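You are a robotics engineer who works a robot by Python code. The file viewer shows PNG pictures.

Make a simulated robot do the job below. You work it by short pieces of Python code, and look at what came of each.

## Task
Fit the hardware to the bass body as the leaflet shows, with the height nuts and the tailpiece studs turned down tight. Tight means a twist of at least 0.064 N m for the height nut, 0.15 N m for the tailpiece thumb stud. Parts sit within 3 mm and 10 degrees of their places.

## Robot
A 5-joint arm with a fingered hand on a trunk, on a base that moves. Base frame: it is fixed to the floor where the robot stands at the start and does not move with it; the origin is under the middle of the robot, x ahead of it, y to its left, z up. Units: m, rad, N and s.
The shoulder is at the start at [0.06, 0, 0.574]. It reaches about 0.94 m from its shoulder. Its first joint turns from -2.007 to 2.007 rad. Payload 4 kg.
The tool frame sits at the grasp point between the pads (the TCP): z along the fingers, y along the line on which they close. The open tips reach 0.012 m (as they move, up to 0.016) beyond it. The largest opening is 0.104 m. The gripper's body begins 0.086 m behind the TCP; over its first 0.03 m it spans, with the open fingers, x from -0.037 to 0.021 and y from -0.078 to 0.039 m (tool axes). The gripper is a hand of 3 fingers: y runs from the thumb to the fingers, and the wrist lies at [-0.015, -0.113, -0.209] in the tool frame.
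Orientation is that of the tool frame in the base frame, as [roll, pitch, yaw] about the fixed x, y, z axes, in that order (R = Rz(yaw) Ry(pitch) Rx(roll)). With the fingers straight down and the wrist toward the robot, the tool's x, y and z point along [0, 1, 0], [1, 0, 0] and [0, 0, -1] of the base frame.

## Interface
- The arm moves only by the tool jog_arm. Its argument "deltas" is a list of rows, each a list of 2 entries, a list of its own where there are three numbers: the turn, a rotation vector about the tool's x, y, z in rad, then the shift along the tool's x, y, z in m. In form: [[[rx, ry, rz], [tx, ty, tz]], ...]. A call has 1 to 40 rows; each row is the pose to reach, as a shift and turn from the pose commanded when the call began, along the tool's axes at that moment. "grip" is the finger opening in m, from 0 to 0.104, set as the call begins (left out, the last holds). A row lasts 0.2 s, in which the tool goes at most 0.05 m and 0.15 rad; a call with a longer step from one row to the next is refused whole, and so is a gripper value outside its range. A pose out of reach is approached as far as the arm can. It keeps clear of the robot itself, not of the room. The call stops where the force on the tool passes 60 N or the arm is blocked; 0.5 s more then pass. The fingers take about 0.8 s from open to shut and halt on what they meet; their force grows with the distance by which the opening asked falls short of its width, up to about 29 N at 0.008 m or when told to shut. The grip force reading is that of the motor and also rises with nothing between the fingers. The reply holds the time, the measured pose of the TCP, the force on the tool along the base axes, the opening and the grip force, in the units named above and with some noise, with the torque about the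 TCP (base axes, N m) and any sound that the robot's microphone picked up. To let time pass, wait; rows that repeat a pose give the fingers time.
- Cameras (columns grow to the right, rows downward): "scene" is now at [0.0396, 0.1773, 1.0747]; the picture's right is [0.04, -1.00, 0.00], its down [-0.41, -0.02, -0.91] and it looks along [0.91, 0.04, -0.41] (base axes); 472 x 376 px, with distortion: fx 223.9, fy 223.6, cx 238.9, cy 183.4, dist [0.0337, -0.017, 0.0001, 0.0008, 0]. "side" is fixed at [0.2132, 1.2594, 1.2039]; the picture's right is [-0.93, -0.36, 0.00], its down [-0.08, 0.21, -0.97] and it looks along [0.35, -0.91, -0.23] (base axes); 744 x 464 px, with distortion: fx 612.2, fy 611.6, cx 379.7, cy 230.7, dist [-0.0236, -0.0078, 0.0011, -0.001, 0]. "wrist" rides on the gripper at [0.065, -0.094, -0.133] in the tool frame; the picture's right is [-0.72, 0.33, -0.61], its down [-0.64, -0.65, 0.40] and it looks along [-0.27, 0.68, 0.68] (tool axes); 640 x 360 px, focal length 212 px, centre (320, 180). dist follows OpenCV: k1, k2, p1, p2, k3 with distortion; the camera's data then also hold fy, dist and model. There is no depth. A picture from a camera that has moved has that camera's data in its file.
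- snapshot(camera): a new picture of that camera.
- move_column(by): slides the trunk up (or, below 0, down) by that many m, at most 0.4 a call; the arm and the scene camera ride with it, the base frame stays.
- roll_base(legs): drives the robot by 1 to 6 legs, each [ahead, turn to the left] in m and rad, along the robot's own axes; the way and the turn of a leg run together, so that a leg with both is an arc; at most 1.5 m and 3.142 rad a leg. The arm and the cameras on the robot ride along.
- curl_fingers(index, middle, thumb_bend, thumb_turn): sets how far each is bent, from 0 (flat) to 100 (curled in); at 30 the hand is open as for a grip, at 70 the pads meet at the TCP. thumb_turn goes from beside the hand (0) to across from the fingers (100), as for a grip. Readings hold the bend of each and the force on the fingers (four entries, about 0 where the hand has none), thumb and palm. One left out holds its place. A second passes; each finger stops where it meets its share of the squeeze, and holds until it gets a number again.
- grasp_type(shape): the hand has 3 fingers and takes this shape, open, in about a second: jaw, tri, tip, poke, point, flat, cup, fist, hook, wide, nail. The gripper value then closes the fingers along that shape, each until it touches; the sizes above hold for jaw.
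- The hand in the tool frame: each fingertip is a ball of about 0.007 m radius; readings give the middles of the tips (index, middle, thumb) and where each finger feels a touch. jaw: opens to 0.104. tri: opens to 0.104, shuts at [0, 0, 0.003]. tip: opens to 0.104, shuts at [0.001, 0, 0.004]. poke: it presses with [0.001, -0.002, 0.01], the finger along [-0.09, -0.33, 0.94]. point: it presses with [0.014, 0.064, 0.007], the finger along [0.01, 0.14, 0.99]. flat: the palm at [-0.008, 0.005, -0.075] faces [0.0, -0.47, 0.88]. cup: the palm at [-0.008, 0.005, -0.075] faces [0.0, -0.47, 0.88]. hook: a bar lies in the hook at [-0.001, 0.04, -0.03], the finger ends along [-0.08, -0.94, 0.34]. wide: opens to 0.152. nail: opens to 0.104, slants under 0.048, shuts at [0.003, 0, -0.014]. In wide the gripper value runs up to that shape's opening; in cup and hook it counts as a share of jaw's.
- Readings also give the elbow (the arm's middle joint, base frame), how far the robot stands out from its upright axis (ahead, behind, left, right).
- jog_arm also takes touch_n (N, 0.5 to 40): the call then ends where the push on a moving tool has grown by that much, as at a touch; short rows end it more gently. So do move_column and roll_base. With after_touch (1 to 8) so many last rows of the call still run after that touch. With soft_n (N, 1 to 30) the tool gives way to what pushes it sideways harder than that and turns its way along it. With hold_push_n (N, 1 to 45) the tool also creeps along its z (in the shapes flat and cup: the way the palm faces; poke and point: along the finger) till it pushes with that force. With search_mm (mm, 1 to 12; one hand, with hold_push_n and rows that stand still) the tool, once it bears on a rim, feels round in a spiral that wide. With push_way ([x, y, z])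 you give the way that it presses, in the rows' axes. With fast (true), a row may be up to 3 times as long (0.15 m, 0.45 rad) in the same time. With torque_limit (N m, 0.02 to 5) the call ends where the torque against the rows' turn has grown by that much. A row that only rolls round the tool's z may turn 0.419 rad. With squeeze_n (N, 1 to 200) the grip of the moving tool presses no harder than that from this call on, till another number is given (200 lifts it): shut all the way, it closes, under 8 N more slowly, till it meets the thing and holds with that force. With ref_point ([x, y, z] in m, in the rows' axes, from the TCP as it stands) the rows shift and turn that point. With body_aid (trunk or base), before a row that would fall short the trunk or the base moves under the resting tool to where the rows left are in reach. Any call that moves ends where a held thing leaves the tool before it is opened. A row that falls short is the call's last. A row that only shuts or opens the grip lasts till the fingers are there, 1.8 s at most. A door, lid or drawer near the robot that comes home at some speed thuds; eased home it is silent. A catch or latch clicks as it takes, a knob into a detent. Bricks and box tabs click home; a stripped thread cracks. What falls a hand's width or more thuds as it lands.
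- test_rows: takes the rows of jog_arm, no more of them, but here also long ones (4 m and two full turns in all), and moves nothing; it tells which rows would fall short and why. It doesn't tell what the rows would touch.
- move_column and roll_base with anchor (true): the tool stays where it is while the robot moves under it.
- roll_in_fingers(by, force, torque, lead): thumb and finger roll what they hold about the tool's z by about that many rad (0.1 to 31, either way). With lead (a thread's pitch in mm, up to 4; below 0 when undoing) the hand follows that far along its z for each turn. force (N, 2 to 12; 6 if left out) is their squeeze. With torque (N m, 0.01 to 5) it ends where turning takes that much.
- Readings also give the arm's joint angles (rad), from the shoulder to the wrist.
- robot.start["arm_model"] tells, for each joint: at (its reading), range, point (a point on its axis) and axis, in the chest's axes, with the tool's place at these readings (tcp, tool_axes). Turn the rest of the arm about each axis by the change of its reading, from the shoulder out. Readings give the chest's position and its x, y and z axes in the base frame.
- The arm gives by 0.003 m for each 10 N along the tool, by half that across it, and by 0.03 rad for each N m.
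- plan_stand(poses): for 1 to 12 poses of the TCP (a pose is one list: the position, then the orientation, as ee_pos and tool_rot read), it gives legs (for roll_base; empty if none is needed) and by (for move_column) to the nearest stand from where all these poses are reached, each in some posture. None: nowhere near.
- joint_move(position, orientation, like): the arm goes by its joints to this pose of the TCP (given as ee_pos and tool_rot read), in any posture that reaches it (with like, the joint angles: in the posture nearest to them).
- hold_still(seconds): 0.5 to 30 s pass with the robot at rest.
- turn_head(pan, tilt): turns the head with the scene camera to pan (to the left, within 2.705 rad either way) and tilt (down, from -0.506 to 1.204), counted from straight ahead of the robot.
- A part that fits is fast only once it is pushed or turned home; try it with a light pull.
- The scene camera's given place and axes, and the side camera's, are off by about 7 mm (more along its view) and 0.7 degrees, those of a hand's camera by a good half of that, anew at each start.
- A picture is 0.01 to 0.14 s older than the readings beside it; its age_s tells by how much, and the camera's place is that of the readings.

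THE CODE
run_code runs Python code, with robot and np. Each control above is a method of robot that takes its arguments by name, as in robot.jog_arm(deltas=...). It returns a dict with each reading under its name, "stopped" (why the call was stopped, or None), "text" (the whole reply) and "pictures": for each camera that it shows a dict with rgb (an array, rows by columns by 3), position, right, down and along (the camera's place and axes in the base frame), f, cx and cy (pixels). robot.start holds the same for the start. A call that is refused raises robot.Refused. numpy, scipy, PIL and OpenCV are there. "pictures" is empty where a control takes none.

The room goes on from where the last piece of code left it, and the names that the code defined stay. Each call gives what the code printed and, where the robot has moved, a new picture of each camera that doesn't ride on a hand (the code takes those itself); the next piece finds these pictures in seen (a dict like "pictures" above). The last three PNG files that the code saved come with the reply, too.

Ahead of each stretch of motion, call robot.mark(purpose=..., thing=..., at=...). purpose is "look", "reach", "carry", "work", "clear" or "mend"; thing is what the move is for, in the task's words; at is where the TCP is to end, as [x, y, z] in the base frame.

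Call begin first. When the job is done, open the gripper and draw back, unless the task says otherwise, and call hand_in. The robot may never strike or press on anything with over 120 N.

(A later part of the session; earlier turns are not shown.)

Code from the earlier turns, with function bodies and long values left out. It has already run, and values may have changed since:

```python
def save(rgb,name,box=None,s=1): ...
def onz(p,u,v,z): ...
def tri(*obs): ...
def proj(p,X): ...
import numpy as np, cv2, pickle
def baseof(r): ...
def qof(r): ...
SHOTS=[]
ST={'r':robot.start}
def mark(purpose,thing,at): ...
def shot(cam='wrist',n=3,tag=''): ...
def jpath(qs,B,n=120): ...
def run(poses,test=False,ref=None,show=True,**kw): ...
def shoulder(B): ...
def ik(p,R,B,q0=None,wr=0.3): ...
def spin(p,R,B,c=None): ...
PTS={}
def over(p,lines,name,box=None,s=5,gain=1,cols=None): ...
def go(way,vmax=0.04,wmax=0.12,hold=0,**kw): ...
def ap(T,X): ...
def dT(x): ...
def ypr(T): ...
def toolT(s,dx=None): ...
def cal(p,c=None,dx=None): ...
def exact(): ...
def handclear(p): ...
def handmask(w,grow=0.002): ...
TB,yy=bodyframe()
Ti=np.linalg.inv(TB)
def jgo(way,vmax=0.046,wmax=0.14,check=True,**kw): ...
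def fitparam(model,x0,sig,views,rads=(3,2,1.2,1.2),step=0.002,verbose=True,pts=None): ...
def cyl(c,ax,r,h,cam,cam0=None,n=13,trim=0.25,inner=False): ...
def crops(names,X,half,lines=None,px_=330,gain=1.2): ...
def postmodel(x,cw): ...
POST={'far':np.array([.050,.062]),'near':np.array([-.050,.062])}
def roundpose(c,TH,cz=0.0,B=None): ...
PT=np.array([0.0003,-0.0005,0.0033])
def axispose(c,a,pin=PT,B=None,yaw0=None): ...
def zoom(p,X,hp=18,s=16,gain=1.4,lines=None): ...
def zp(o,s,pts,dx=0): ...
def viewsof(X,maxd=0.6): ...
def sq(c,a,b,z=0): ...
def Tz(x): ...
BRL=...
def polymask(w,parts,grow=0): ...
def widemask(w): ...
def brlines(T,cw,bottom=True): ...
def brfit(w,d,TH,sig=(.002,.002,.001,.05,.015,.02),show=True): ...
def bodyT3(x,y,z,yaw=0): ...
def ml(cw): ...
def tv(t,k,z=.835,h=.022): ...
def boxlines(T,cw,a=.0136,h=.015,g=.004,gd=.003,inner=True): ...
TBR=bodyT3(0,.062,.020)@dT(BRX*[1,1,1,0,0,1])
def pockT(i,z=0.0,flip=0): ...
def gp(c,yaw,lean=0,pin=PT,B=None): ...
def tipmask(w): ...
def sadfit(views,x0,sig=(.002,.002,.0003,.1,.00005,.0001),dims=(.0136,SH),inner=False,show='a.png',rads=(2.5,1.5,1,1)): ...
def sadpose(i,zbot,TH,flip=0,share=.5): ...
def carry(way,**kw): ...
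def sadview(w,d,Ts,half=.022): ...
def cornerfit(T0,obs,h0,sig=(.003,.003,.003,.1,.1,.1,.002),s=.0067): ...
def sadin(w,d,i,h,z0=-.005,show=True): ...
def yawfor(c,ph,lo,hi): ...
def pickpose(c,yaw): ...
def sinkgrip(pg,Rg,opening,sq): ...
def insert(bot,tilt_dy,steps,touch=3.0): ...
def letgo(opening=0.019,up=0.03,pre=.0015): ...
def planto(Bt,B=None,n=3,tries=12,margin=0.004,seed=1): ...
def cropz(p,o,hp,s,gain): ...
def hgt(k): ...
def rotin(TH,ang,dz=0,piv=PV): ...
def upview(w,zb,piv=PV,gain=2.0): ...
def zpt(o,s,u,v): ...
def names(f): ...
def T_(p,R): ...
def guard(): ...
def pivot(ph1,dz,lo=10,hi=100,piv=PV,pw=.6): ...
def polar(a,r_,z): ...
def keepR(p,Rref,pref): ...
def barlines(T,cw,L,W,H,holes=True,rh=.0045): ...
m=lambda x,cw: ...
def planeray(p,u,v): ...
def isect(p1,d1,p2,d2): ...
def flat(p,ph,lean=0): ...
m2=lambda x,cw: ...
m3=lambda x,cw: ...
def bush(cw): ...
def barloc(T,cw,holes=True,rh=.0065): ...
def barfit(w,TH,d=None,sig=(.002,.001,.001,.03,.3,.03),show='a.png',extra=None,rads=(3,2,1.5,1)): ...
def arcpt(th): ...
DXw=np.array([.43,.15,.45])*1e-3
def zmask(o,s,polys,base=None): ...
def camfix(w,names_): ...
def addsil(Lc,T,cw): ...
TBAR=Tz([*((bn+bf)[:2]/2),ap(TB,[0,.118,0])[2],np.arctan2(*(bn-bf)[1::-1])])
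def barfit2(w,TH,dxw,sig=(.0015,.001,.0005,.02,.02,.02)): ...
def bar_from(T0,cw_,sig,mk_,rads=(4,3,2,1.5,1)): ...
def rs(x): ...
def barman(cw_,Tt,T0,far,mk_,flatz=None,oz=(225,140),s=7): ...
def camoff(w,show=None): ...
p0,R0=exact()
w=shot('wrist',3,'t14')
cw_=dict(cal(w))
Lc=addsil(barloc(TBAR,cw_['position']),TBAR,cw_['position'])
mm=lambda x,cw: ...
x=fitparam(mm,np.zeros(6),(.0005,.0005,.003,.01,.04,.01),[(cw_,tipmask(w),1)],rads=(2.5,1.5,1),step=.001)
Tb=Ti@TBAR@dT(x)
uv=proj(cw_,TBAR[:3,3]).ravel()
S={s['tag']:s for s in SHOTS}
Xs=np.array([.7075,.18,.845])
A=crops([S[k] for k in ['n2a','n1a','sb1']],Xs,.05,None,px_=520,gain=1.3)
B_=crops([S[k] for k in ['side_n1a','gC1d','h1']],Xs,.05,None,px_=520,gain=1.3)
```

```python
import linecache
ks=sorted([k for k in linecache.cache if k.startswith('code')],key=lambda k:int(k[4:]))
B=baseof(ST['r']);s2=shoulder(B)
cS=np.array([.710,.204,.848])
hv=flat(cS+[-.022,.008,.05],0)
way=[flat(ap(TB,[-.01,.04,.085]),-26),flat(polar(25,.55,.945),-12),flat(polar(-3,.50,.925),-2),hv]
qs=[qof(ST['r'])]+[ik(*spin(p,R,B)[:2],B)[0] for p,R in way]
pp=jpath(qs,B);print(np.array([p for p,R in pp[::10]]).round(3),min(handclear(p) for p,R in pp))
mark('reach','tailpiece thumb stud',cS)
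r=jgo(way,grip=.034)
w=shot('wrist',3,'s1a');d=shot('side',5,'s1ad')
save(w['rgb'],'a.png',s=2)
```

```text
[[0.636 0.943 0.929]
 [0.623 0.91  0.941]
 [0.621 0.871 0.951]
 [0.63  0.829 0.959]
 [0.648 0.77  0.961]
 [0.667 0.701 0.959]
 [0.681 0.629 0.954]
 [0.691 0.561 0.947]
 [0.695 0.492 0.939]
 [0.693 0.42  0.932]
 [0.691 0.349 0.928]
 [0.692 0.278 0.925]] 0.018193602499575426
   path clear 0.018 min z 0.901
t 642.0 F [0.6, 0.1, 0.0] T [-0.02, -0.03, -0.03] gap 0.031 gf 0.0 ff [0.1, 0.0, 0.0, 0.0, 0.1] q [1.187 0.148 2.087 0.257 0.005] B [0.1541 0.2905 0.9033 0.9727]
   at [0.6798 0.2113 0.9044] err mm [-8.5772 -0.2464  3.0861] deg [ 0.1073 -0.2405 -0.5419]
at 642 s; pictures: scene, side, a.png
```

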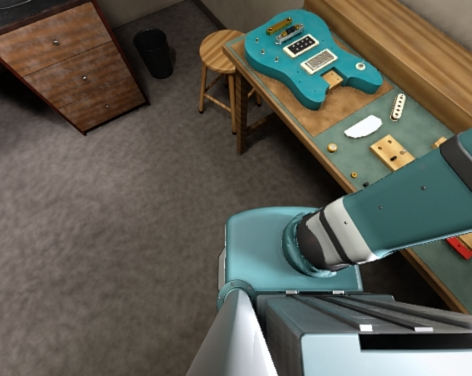

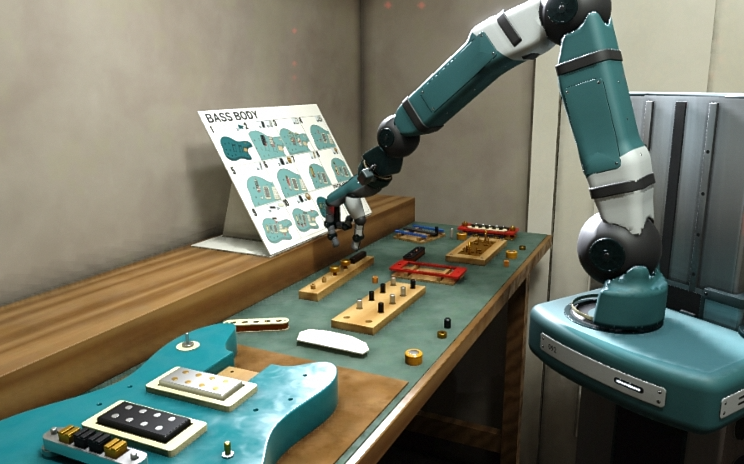

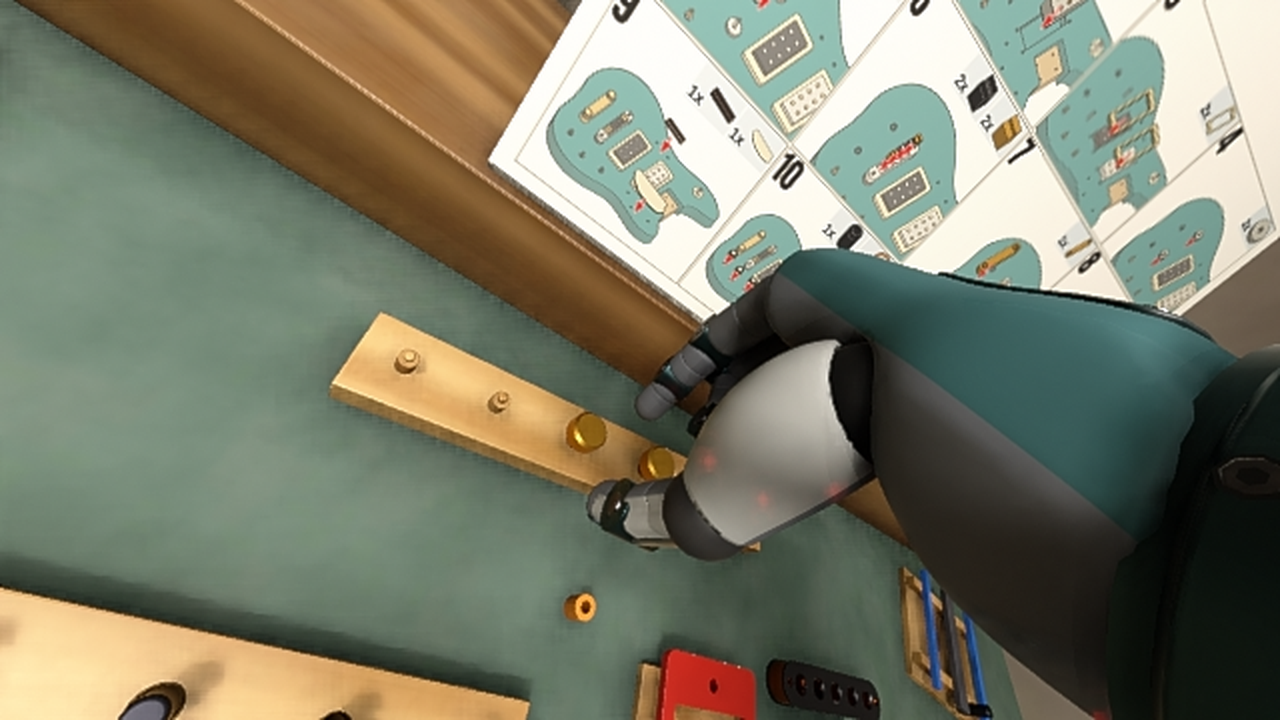

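```python
S={s['tag']:s for s in SHOTS}
def headm(x,cw): return cyl(x[:3],np.array([x[5],x[6],1.])/np.linalg.norm([x[5],x[6],1.]),x[3],x[4],cw,cam0=cw,inner=False)
def studfit(views,c0,r=.0102,h=.0075,sig=(.003,.003,.003,.001,.001,.02,.02),show='a.png',rads=(3,2,1.5,1)):
    V=[(cal(v),(tipmask(v) if v['tag']!='h1' else handmask(v)) if v['cam']=='wrist' else None,1 if v['cam']=='wrist' else .6) for v in views]
    x=fitparam(headm,np.r_[c0,r,h,0,0],sig,V,rads=rads,step=.001)
    if show: save(crops(views,x[:3]-[0,0,.005],.022,lambda cw:headm(x,cw),px_=500,gain=1.3),show)
    return x
xs1=studfit([w,S['h1'],d],[.710,.204,.851])
xs2=studfit([w,S['sb1'],d],[.705,.155,.851],show='b.png')
```

```text
n 128 med px 0.27 x [705.64 206.74 854.31   9.74   3.54   9.07 -25.59] +- [ 0.26  0.21  0.54  0.13  0.55 18.41 18.58]
   n 134 med px 0.28 x [705.15 154.11 849.56  10.15   6.56  -0.59 -15.77] +- [ 0.17  0.13  0.33  0.09  0.44 18.44 16.55]
at 642 s; pictures: a.png, b.png
```

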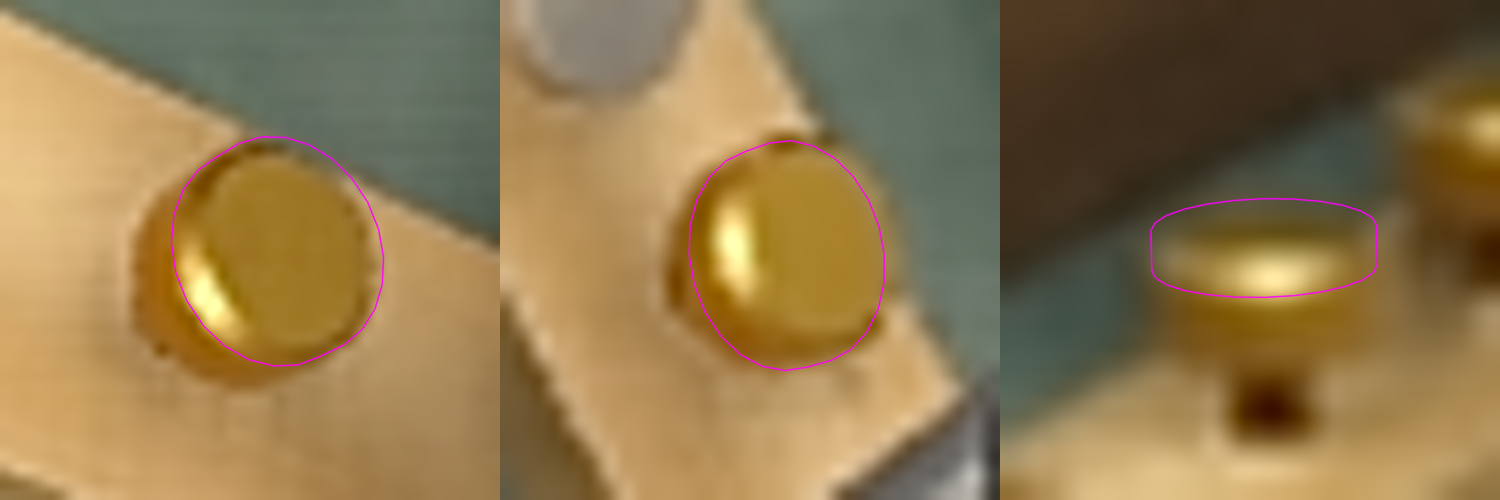

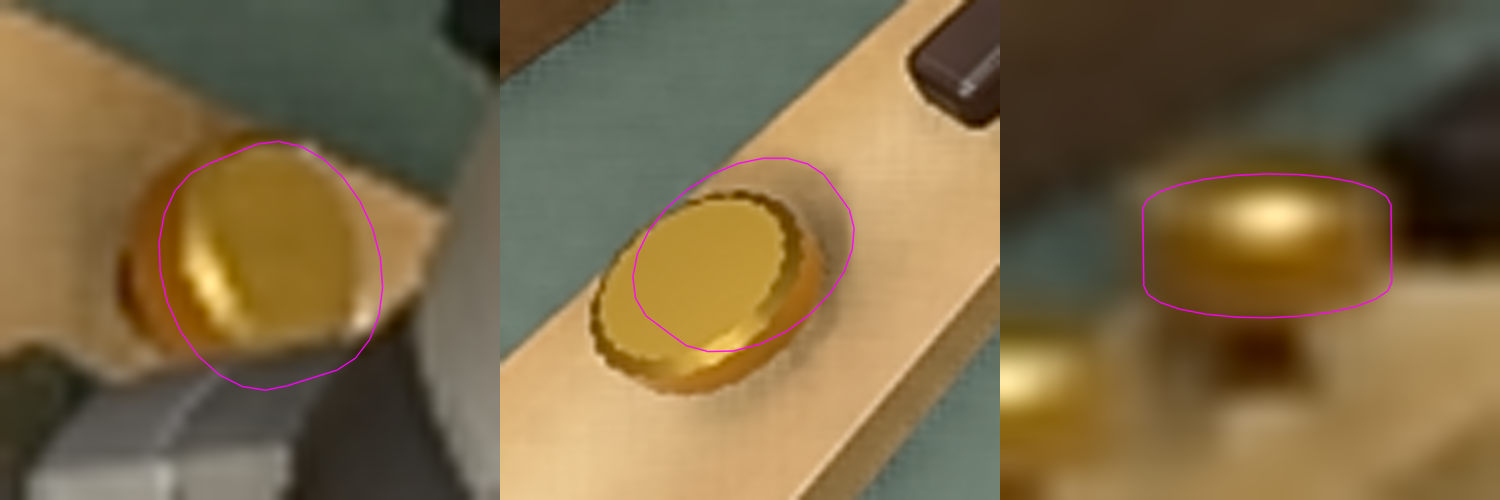

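```python
ims=[];O={}
for nm,X in [('1',np.array([.707,.205,.848])),('2',np.array([.704,.157,.848]))]:
    row=[]
    for v,hp in ([(w,16),(S['h1'],16),(d,10)] if nm=='1' else [(w,16),(S['sb1'],40),(d,10)]):
        im,o=zoom(v,X,hp=hp,s=480/(2*hp),gain=1.3);O[nm,v['tag']]=(o,480/(2*hp));im=np.array(im);row.append(cv2.resize(im,(480,480)))
    ims.append(np.hstack(row))
save(np.vstack(ims),'a.png');print(O)
```

```text
{('1', 's1a'): ((278, 199), 15.0), ('1', 'h1'): ((298, 226), 15.0), ('1', 's1ad'): ((323, 258), 24.0), ('2', 's1a'): ((313, 216), 15.0), ('2', 'sb1'): ((117, 241), 6.0), ('2', 's1ad'): ((335, 251), 24.0)}
at 642 s; pictures: a.png
```

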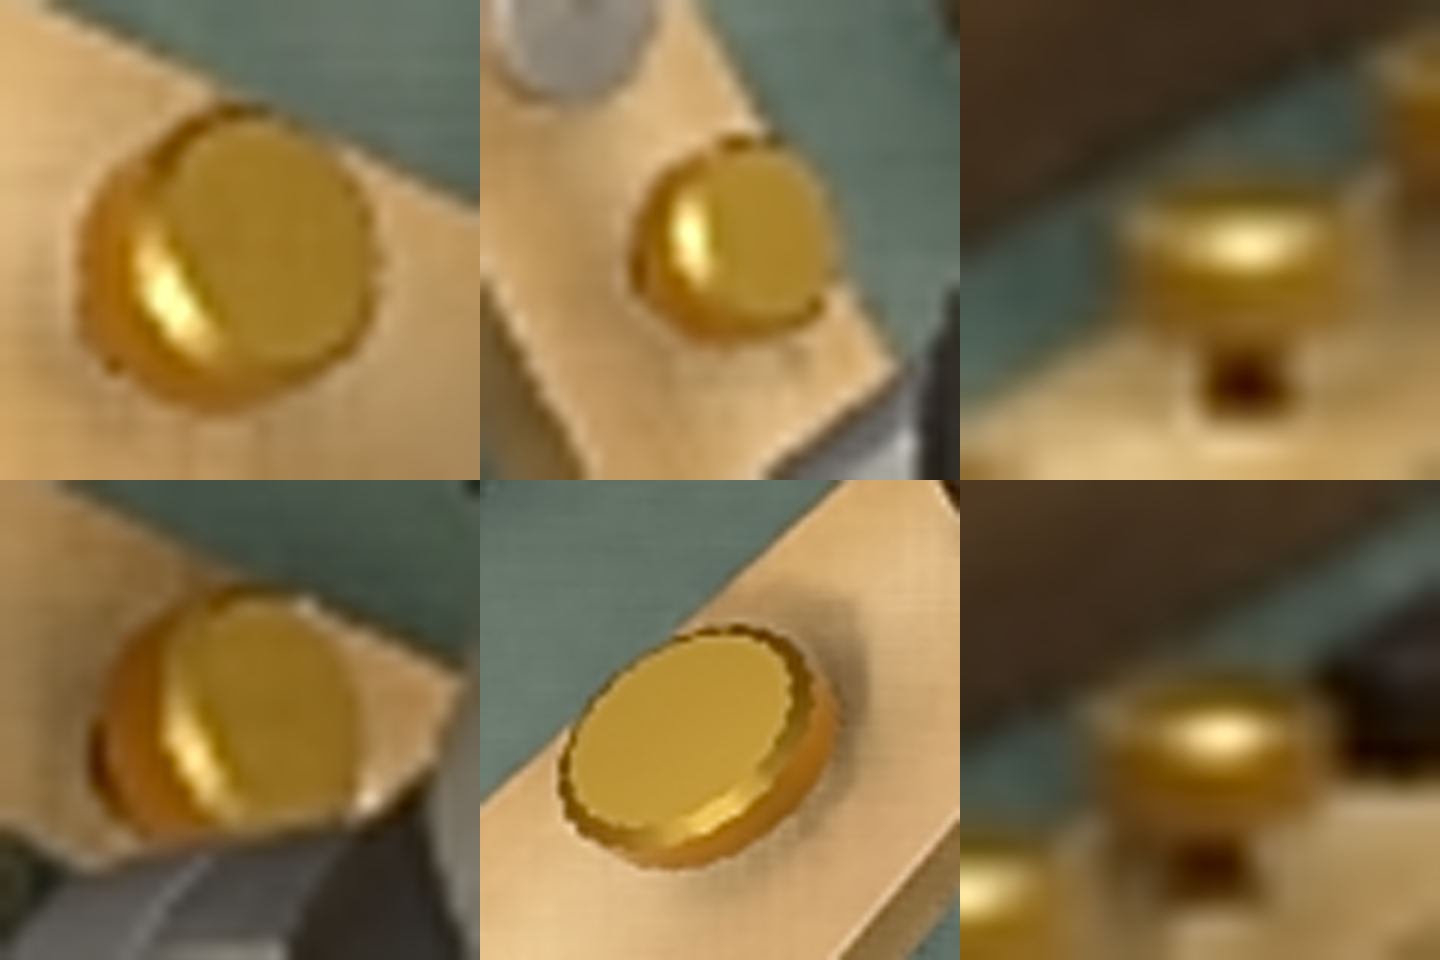

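```python
def obs(nm,v,u,vv): 
    o,s=O[nm,v['tag']];return (cal(v),*zp(o,s,[(u,vv)])[0])
o1=[obs('1',w,272,238),obs('1',S['h1'],765-480,230),obs('1',d,1237-960,205)]
o2=[obs('2',w,276,712-480),obs('2',S['sb1'],681-480,735-480),obs('2',d,1215-960,695-480)]
print(tri(*o1),tri(*o1[::2]));print(tri(*o2),tri(*o2[:2]))
for z in [.850,.852]: print(z,onz(*o1[0],z),onz(*o1[1],z),onz(*o2[0],z),onz(*o2[1],z))
def headm2(x,cw):
    a=np.array([x[5],x[6],1.]);a/=np.linalg.norm(a);c=x[:3]
    u=np.cross(a,[0,1,0]);u/=np.linalg.norm(u);v=np.cross(a,u);t=np.linspace(0,2*np.pi,21)
    return cyl(c-a*.0012,a,x[3],x[4]-.0012,cw,inner=False)[1:]+[c+(x[3]-.0016)*(np.outer(np.cos(t),u)+np.outer(np.sin(t),v))]
X1=tri(*o1);X1=X1[0] if isinstance(X1,tuple) else X1;X2=tri(*o2[:2]);X2=X2[0] if isinstance(X2,tuple) else X2
save(np.vstack([np.array(crops([w,S['h1'],d],X1-[0,0,.005],.022,lambda cw:headm2(np.r_[X1,.010,.008,0,0],cw),px_=450,gain=1.3)),np.array(crops([w,S['sb1'],d],X2-[0,0,.005],.022,lambda cw:headm2(np.r_[X2,.010,.008,0,0],cw),px_=450,gain=1.3))]),'a.png')
```

```text
(array([0.7064, 0.2064, 0.8536]), [0.0009, 0.0016, 0.0007]) (array([0.7059, 0.2063, 0.8531]), [0.0001, 0.0001])
(array([0.7029, 0.1596, 0.8542]), [0.0003, 0.0001, 0.0003]) (array([0.703 , 0.1597, 0.8544]), [0.0002, 0.0002])
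0.85 [0.7074 0.2047 0.85  ] [0.7112 0.2053 0.85  ] [0.7055 0.1562 0.85  ] [0.7053 0.1596 0.85  ]
0.852 [0.7063 0.2058 0.852 ] [0.7097 0.2058 0.852 ] [0.7044 0.1578 0.852 ] [0.7041 0.1597 0.852 ]
at 642 s; pictures: a.png
```

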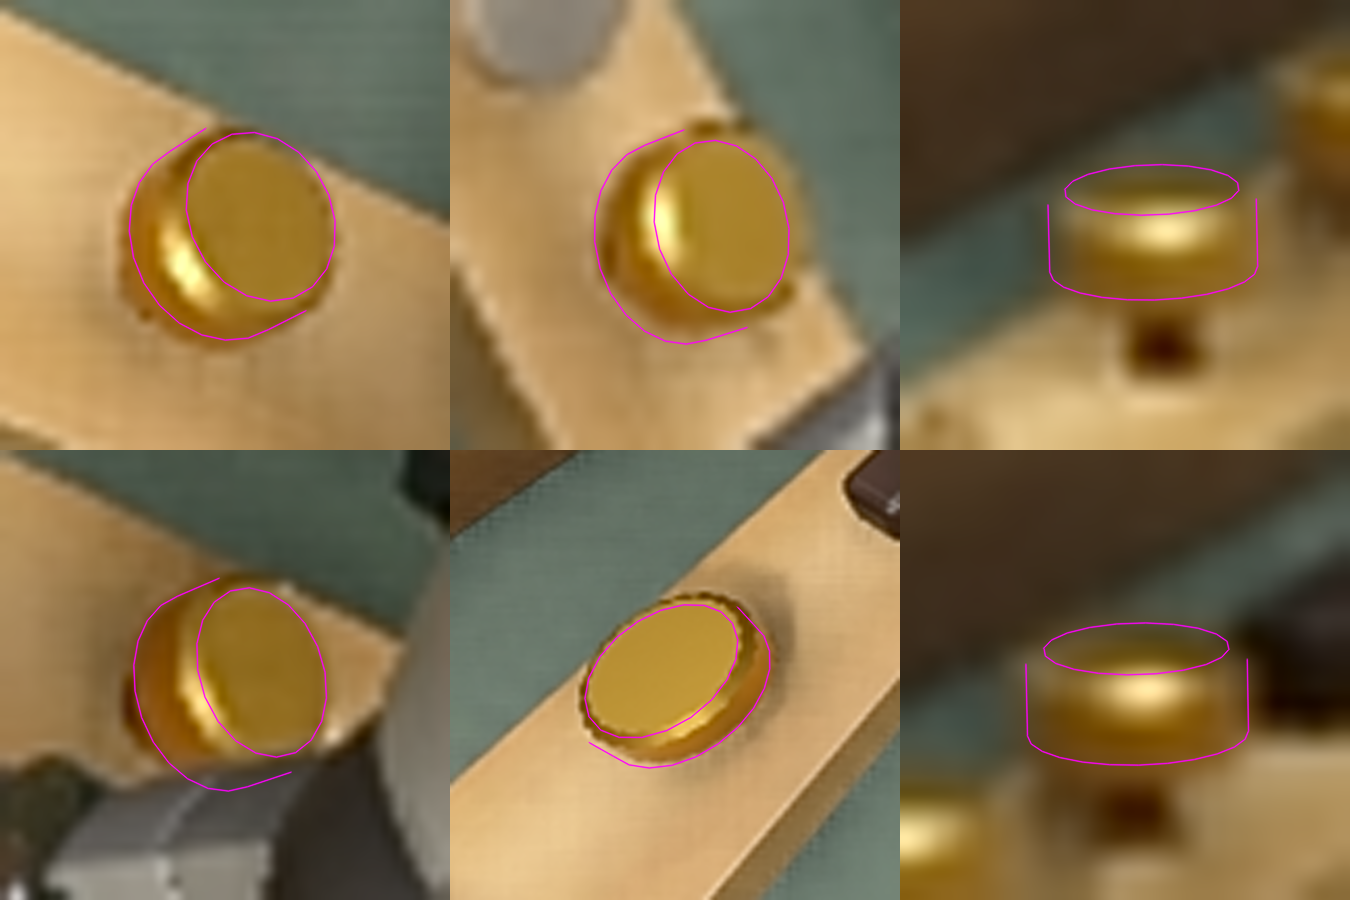

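```python
RS,HS=.0102,.009
cS=np.array([.7056,.2067,.8538-.0036])
pg,Rg=axispose(cS,np.array([0,0,1.]))
p0,R0=exact();ph_=pg+[0,0,.016]
r=go([(np.r_[p0[:2]*.25+ph_[:2]*.75,ph_[2]+.014],Rg),(ph_,Rg)],vmax=.025,grip=.032)
w=shot('wrist',3,'s1b')
save(crops([w],X1-[0,0,.005],.035,lambda cw:headm2(np.r_[cS[:2],.8538,RS,HS,0,0],cw),px_=800,gain=1.3),'a.png')
```

```text
t 643.4 F [-0.4, -0.4, -0.4] T [-0.02, -0.04, 0.02] gap 0.03 gf 0.1 ff [0.0, 0.0, 0.1, 0.0, 0.0] q [ 1.183  0.274  2.03   0.194 -0.007] B [0.1541 0.2905 0.9033 0.9727]
   at [0.7051 0.2055 0.8697] err mm [-0.916  -0.7746  0.2011] deg [-0.1957  0.1665  0.2212]
at 643 s; pictures: scene, side, a.png
```

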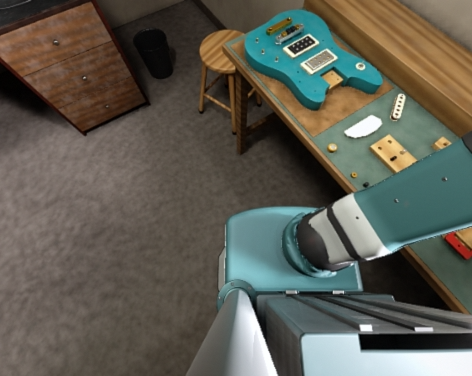

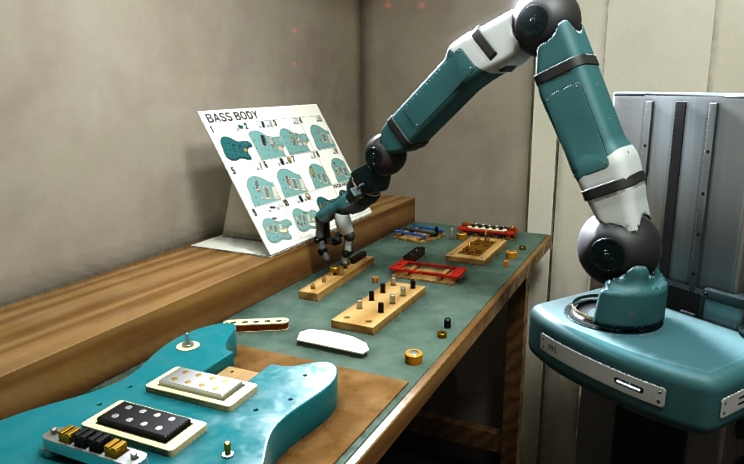

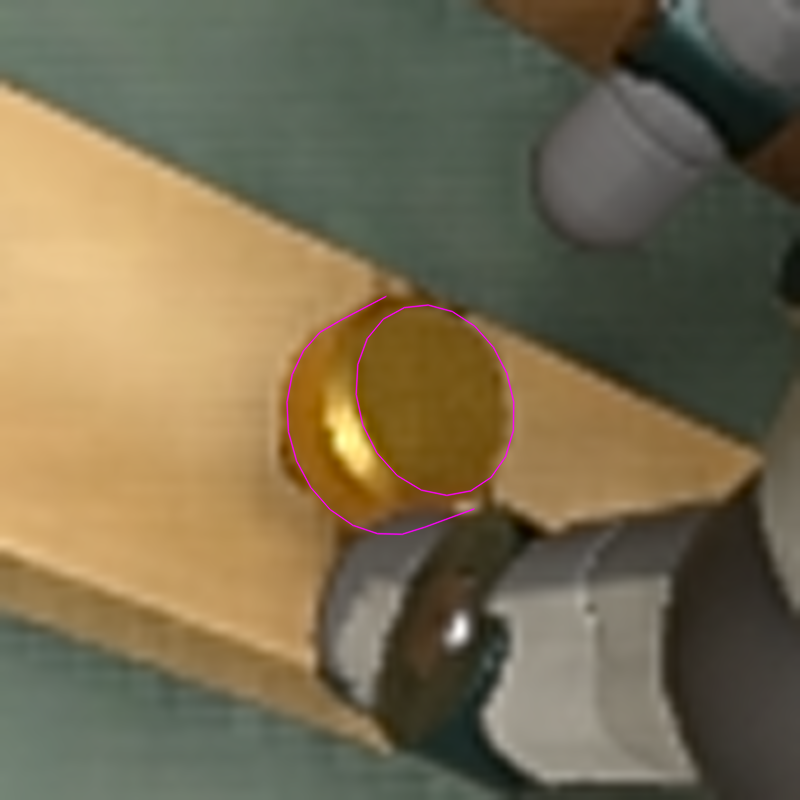

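```python
cS=np.array([.7058,.2069,.8538-.0042])
pg,Rg=axispose(cS,np.array([0,0,1.]))
r=sinkgrip(pg,Rg,.030,5)
w=shot('wrist',3,'s1c');p1,R1=exact();print((p1+R1@PT-cS)*1e3)
ims=[np.array(crops([w],X1-[0,0,.005],.03,lambda cw:headm2(np.r_[cS[:2],.8538,RS,HS,0,0],cw),px_=600,gain=1.3))]
THu=np.linalg.inv(toolT(w))@Tz([*cS[:2],.8538,0]);print(THu[:3,3])
if r['finger_gap']>.014:
    mark('carry','tailpiece thumb stud',ap(TB,[.042,.118,.025]))
    r=run([(p1+[0,0,z],R1) for z in [.002,.007,.014,.022,.030,.035]],ref=(p1,R1))
    w=shot('wrist',3,'s1d');d=shot('side',8,'s1dd');Tu=toolT(w)@THu
    ims.append(np.array(crops([w,d],Tu[:3,3]-[0,0,.012],.03,lambda cw:headm2(np.r_[Tu[:3,3],RS,HS,Tu[:2,2]],cw),px_=600,gain=1.3)))
save(np.hstack(ims),'a.png')
```

```text
t 644.5 F [-0.9, 0.2, 1.0] T [-0.03, 0.02, -0.02] gap 0.0287 gf 0.1 ff [0.0, 0.0, 0.0, 0.1, 0.0] q [1.182 0.304 2.044 0.147 0.002] B [0.154  0.2905 0.9033 0.9727]
   err mm [-1.1986  1.0256  0.5   ] rot deg [ 0.0644  0.0168 -0.1718]
t 646.1 F [1.1, 0.6, -0.3] T [0.01, 0.0, 0.0] gap 0.015 gf 5.1 ff [5.5, 0.0, 0.1, 0.0, 5.0] q [1.182 0.304 2.044 0.147 0.002] B [0.1541 0.2905 0.9033 0.9727]
   >> mean force: [0.29, -0.24, 0.14] | touch: [[0.001, 0.0078, 0.0042], -, [-0.0003, -0.0119, 0.0026]]
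   tips [[-0.0003, 0.0131, 0.004], [-0.0092, -0.0034, -0.0536], [0.0006, -0.0184, 0.0036]] ff [5.5, 0.0, 0.1, 0.0, 5.0, 0.0]
[-1.5932  0.6854  0.3499]
[ 0.0001  0.0012 -0.0006]
t 648.1 F [1.1, 0.6, -0.5] T [0.01, 0.01, 0.04] gap 0.015 gf 5.1 ff [5.2, 0.0, 0.0, 0.1, 5.3] q [1.182 0.241 2.011 0.243 0.003] B [0.1541 0.2905 0.9033 0.9727]
   >> touch: [[0.0007, 0.0081, 0.0042], -, [-0.0012, -0.0112, 0.0032]]
   err mm [ 1.8965  0.3453 -0.3495] rot deg [-0.0034  0.0291 -0.0146]
at 648 s; pictures: scene, side, a.png
```

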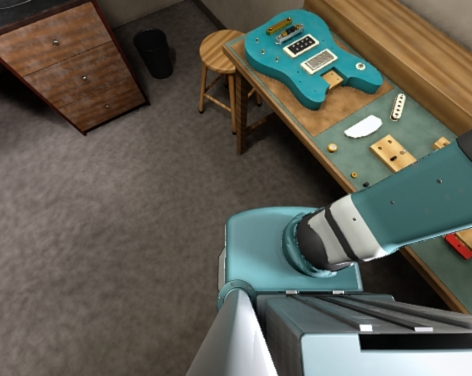

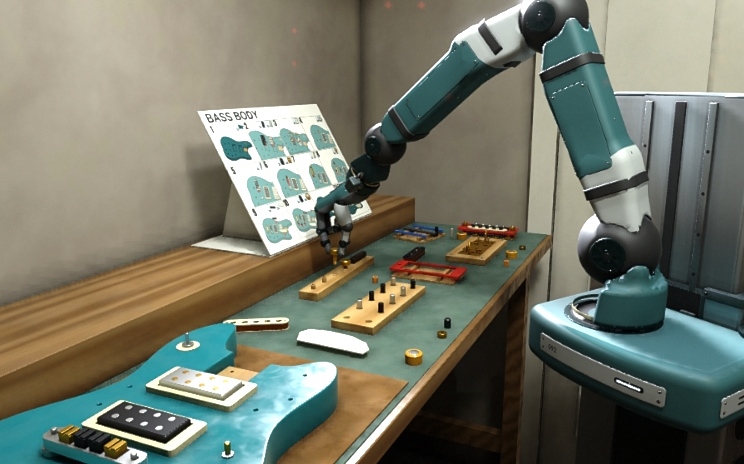

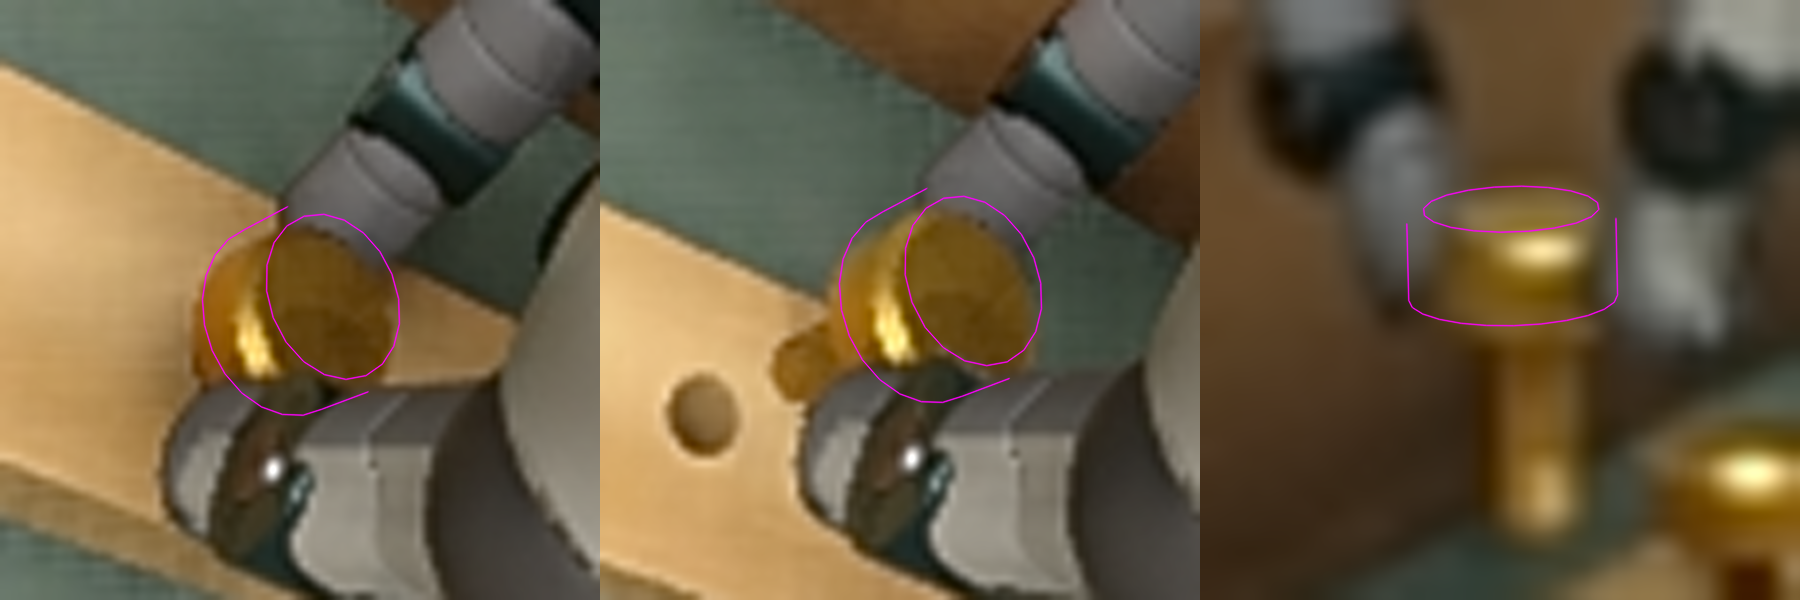

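```python
LS=.030
def studl(T,cw,rs=.004):
    c=T[:3,3];a=T[:3,2]
    return headm2(np.r_[c,RS,HS,a[0]/a[2],a[1]/a[2]],cw)+cyl(c-a*HS,a,rs,LS-HS,cw,inner=False)[1:]
Tu=toolT(w)@THu@Tz([0,0,0,0]);Tu[:3,3]+=toolT(w)[:3,:3]@[0,-.0017,.0003]
a_,o_=zoom(w,Tu[:3,3]-[0,0,.014],hp=24,s=15,gain=1.5);b_,_=zoom(w,Tu[:3,3]-[0,0,.014],hp=24,s=15,gain=1.5,lines=lambda cw:studl(Tu,cw))
c_,o2_=zoom(d,Tu[:3,3]-[0,0,.014],hp=15,s=24,gain=1.5,lines=lambda cw:studl(Tu,cw))
save(np.hstack([a_,b_]),'a.png');save(np.array(c_),'b.png');print(o_,o2_)
```

```text
(284, 203) (318, 240)
at 648 s; pictures: a.png, b.png
```

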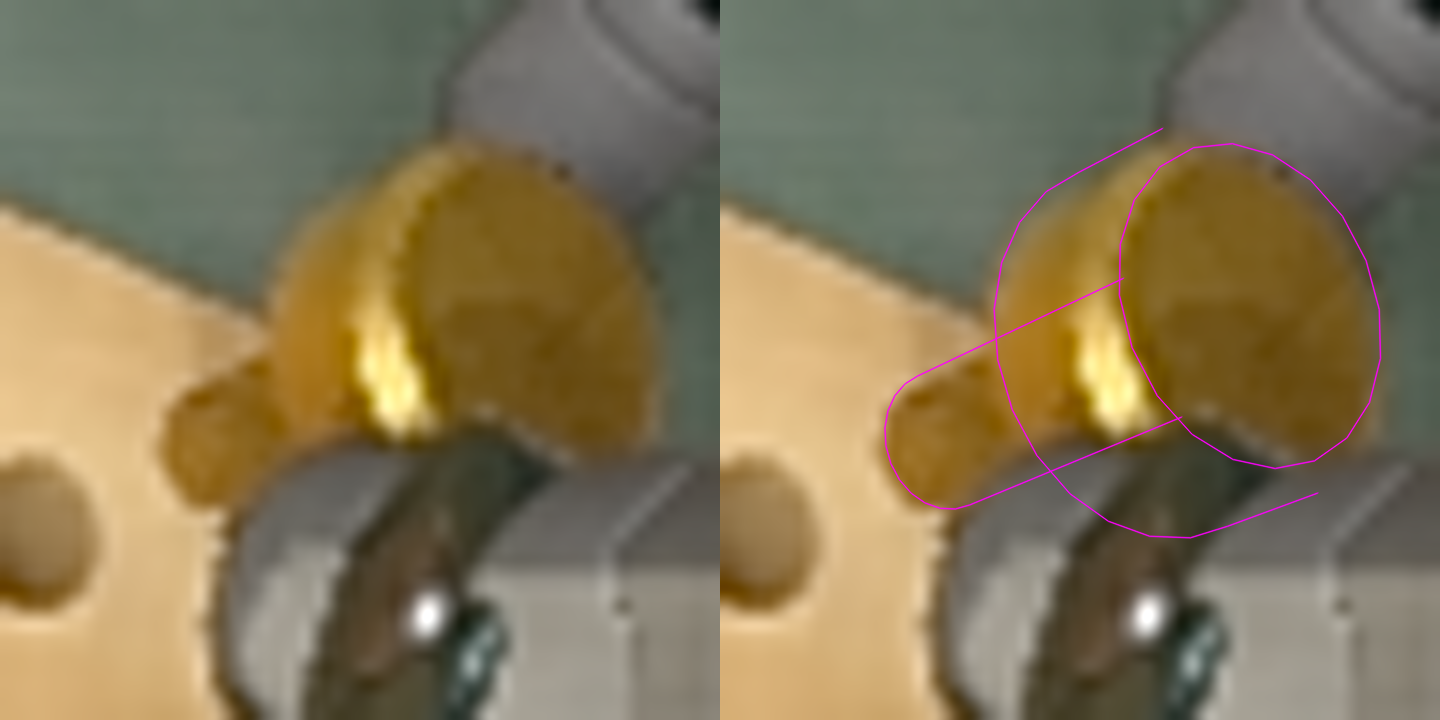

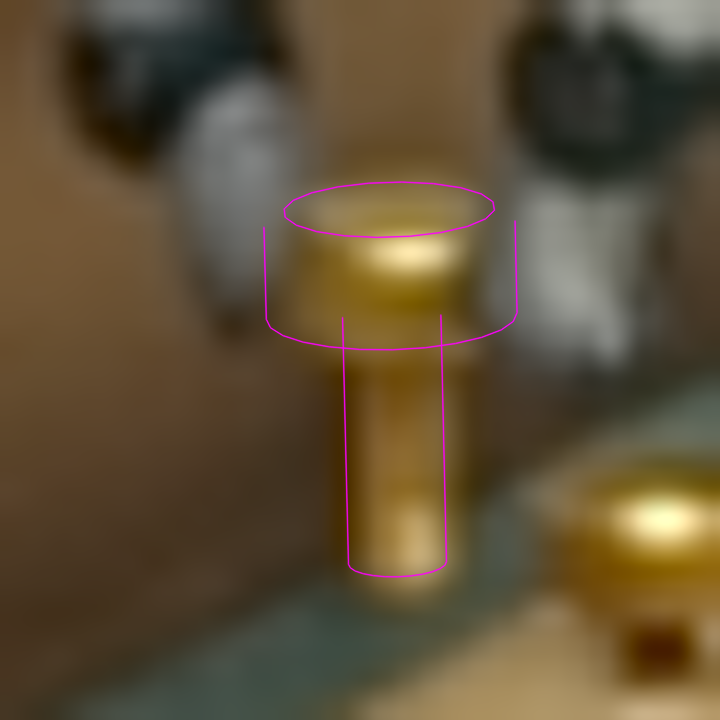

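```python
Tu[2,3]-=.0003;THu=np.linalg.inv(toolT(w))@Tu;print(THu.round(4));LS=.0305
BF=ap(Ti,PTS['bu_f'])[:2];BN=ap(Ti,PTS['bu_n'])[:2]
ph_,Rh_=roundpose(ap(TB,[*BF,.057]),THu)
p1,R1=exact()
way=[flat(polar(-6,.505,.925),0),flat(polar(25,.57,.95),0),(ph_+[-.02,-.04,.022],keepR(ph_+[-.02,-.04,.022],Rh_,ph_)),(ph_,Rh_)]
qs=[qof(ST['r'])]+[ik(*spin(p,R,B)[:2],B)[0] for p,R in way]
pp=jpath(qs,B);print(np.array([p for p,R in pp[::10]]).round(3),qs[-1])
mark('carry','tailpiece thumb stud',ph_-[0,0,.03])
r=jgo(way)
w=shot('wrist',3,'s1e')
Tu=toolT(w)@THu;print((ap(Ti@Tu,[0,0,-LS])*1e3).round(1))
def barT(cw): return [ap(TBAR,l) for l in addsil(barloc(TBAR,cw),TBAR,cw)]
save(crops([w],ap(TB,[.015,.11,.015]),.07,lambda cw:studl(Tu,cw)+barT(cw)+bush(cw)+[ap(TBR,l) for l in BRL],px_=1100,gain=1.4),'a.png')
```

```text
[[ 0.2769  0.9609  0.0012  0.0001]
 [ 0.9609 -0.2769 -0.0001 -0.0005]
 [ 0.0002  0.0012 -1.      0.    ]
 [ 0.      0.      0.      1.    ]]
[[0.705 0.207 0.89 ]
 [0.694 0.279 0.928]
 [0.699 0.363 0.929]
 [0.709 0.461 0.939]
 [0.71  0.554 0.951]
 [0.704 0.626 0.957]
 [0.694 0.699 0.961]
 [0.679 0.769 0.96 ]
 [0.665 0.831 0.956]
 [0.657 0.878 0.949]
 [0.661 0.906 0.941]
 [0.67  0.927 0.932]] [0.0321 0.9943 0.6699 0.8317 0.002 ]
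   path clear 0.001 min z 0.89
t 652.6 F [-0.2, 0.2, -0.6] T [0.0, 0.01, 0.0] gap 0.0136 gf 4.7 ff [5.0, 0.1, 0.0, 0.0, 5.1] q [0.033 1.023 0.625 0.853 0.003] B [0.154  0.2907 0.9033 0.9727]
   >> touch: [[0.0014, 0.0085, 0.0043], -, [0.0001, -0.0115, 0.0028]]
   at [0.6818 0.9425 0.9172] err mm [ 3.1693  1.9942 -4.1401] deg [-0.1976  0.1549 -0.0922]
[ 44.6 120.   22.4]
at 653 s; pictures: scene, side, a.png
```

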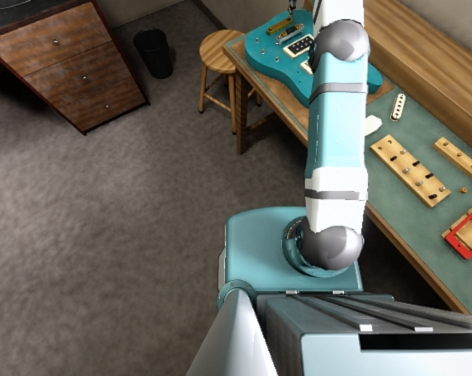

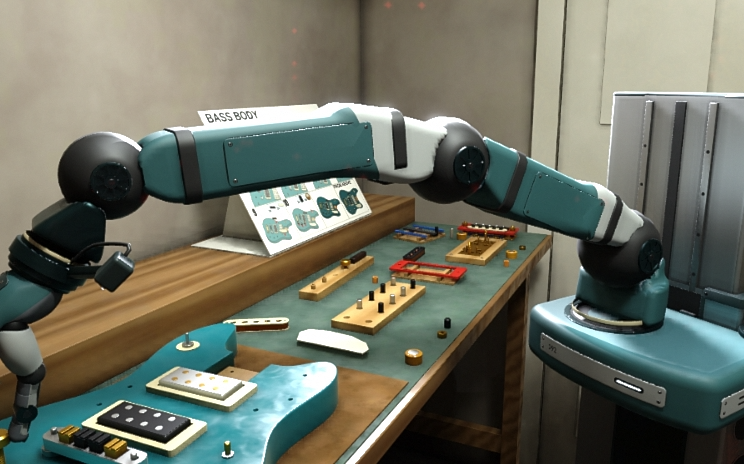

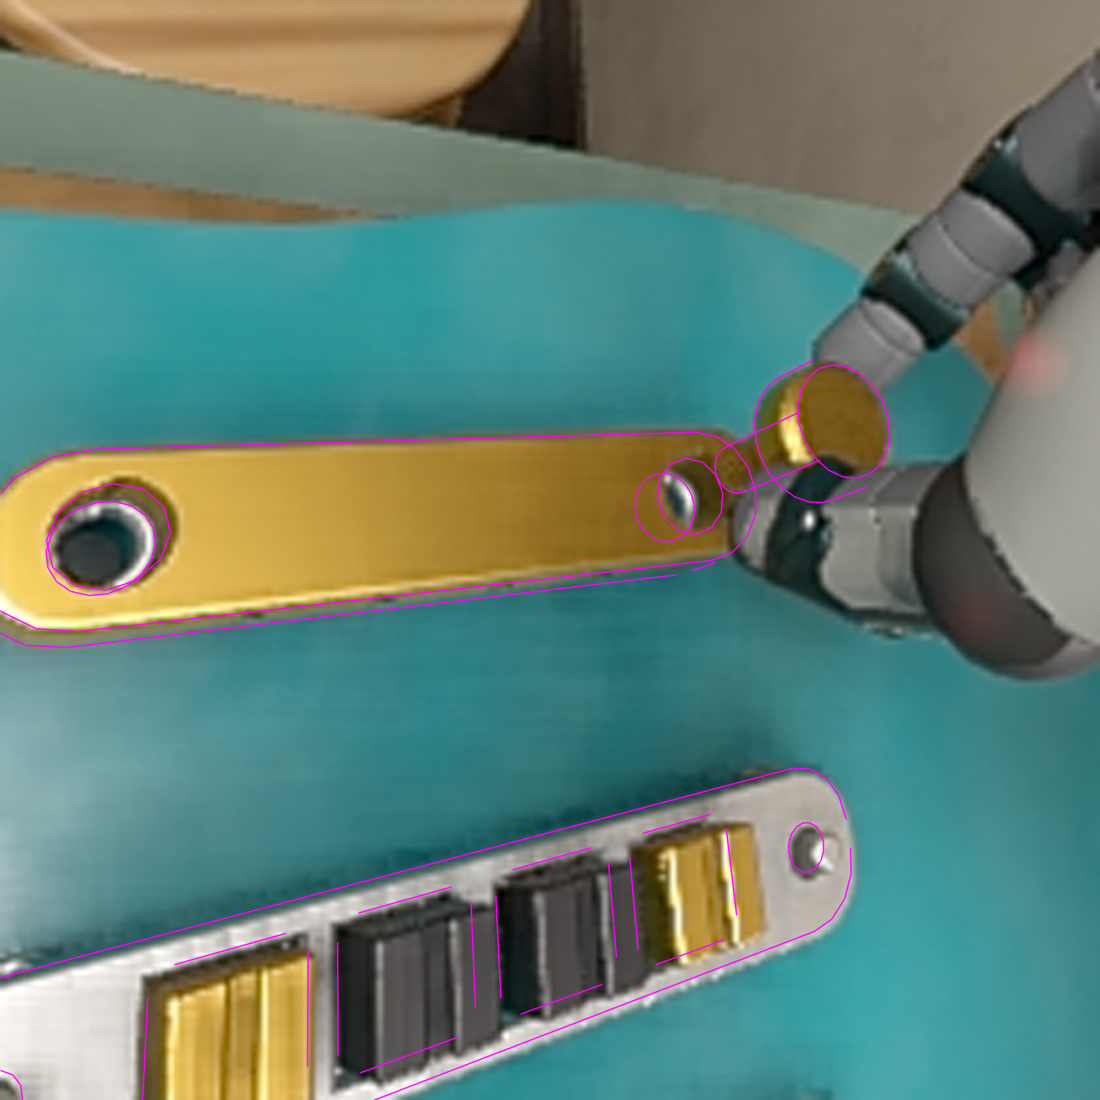

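```python
a_,o_=zoom(w,Tu[:3,3]-[0,0,.024],hp=32,s=11,gain=2.2);b_,_=zoom(w,Tu[:3,3]-[0,0,.024],hp=32,s=11,gain=2.2,lines=lambda cw:studl(Tu,cw)+barT(cw)+bush(cw))
save(np.hstack([a_,b_]),'a.png')
x=fitparam(lambda x,cw:[l+x for l in barT(cw)],np.zeros(3),(.001,.001,.001),[(cal(w),tipmask(w),1)],rads=(2,1.5,1),step=.001)
```

```text
n 288 med px 0.27 x [0.87 0.47 0.65] +- [0.07 0.05 0.24]
at 653 s; pictures: a.png
```

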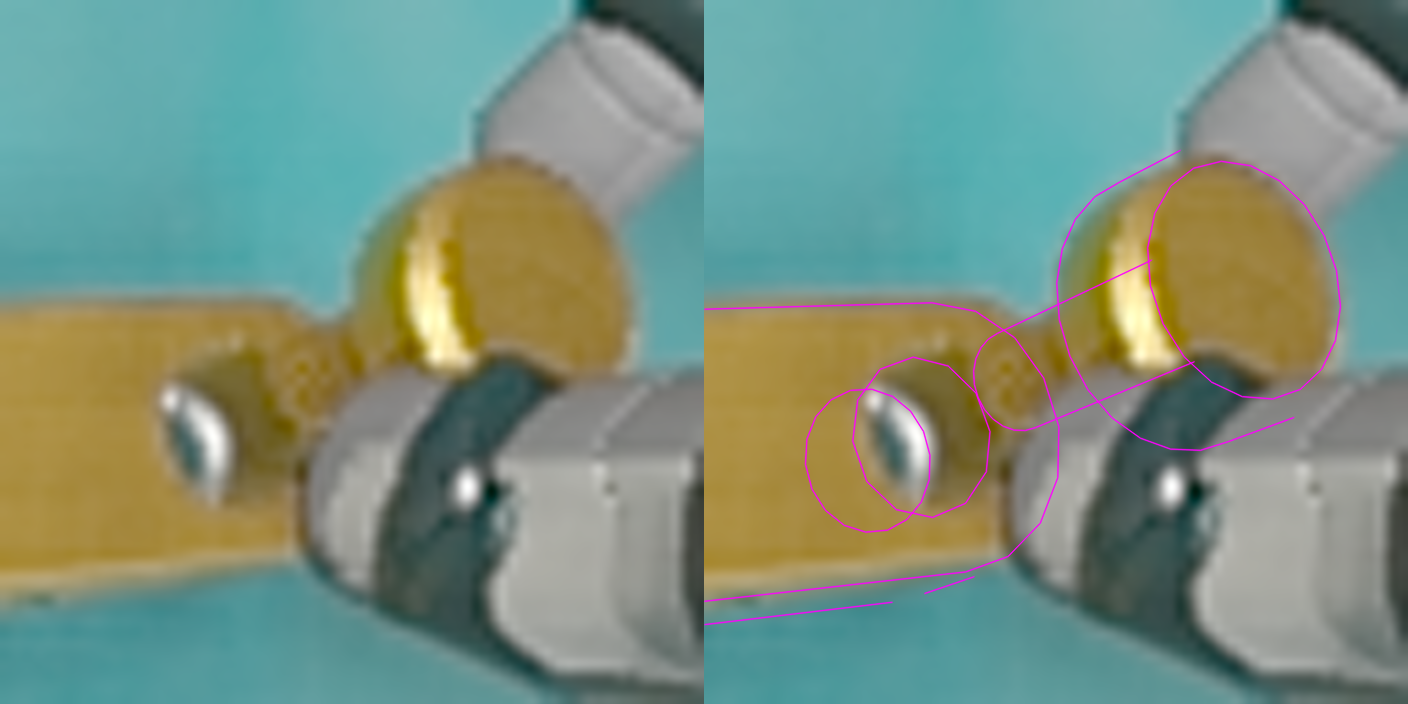

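```python
p0,R0=exact();Tu=T_(p0,R0)@THu;tip=ap(Tu,[0,0,-LS])
OFF=np.array([.0009,.0005,.0006])
tg=PTS['bu_f']+OFF;corr=np.r_[(tg-tip)[:2],0];print(corr*1e3);z0=ap(Ti,tip-OFF)[2]
zs=[.019,.015,.011,.007,.004,.001,-.002,-.005,-.008]
poses=[(p0+corr*min(1,(k+1)/2)+[0,0,z-z0],R0) for k,z in enumerate(zs)]
mark('carry','tailpiece thumb stud',poses[-1][0])
r=run(poses,ref=(p0,R0),touch_n=2.5)
def studview(w,Tu,hp=32,s=11,gain=2.0,X=None):
    X=Tu[:3,3]-[0,0,.008] if X is None else X
    a_,o_=zoom(w,X,hp=hp,s=s,gain=gain);b_,_=zoom(w,X,hp=hp,s=s,gain=gain,lines=lambda cw:studl(Tu,cw)[:-3]+[l+OFF for l in barT(cw)])
    save(np.hstack([a_,b_]),'a.png')
w=shot('wrist',3,'s1f');Tu=toolT(w)@THu;print('tip',(ap(Ti,ap(Tu,[0,0,-LS])-OFF)*1e3).round(1),'top',(ap(Ti,Tu[:3,3]-OFF)*1e3).round(1))
studview(w,Tu)
```

```text
[-2.1923 -1.3844  0.    ]
t 655.0 F [0.3, 0.2, 2.3] T [0.01, -0.01, -0.03] gap 0.0139 gf 4.8 ff [5.3, 0.1, 0.0, 0.0, 5.6] q [0.031 1.007 0.723 0.77  0.003] B [0.1539 0.2906 0.9033 0.9726]
   >> touch: [[0.001, 0.008, 0.0037], -, [0.0004, -0.0107, 0.0029]] | stopped in row 9: the force on the tool changed by as much as was asked; the commanded pose now lies on the row's line, as far along as the tool got
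   err mm [0.2309 0.9313 4.5686] rot deg [ 0.083  -0.1597 -0.0048]
tip [ 41.2 118.5  -3.2] top [ 41.3 118.6  27.3]
at 655 s; pictures: scene, side, a.png
```

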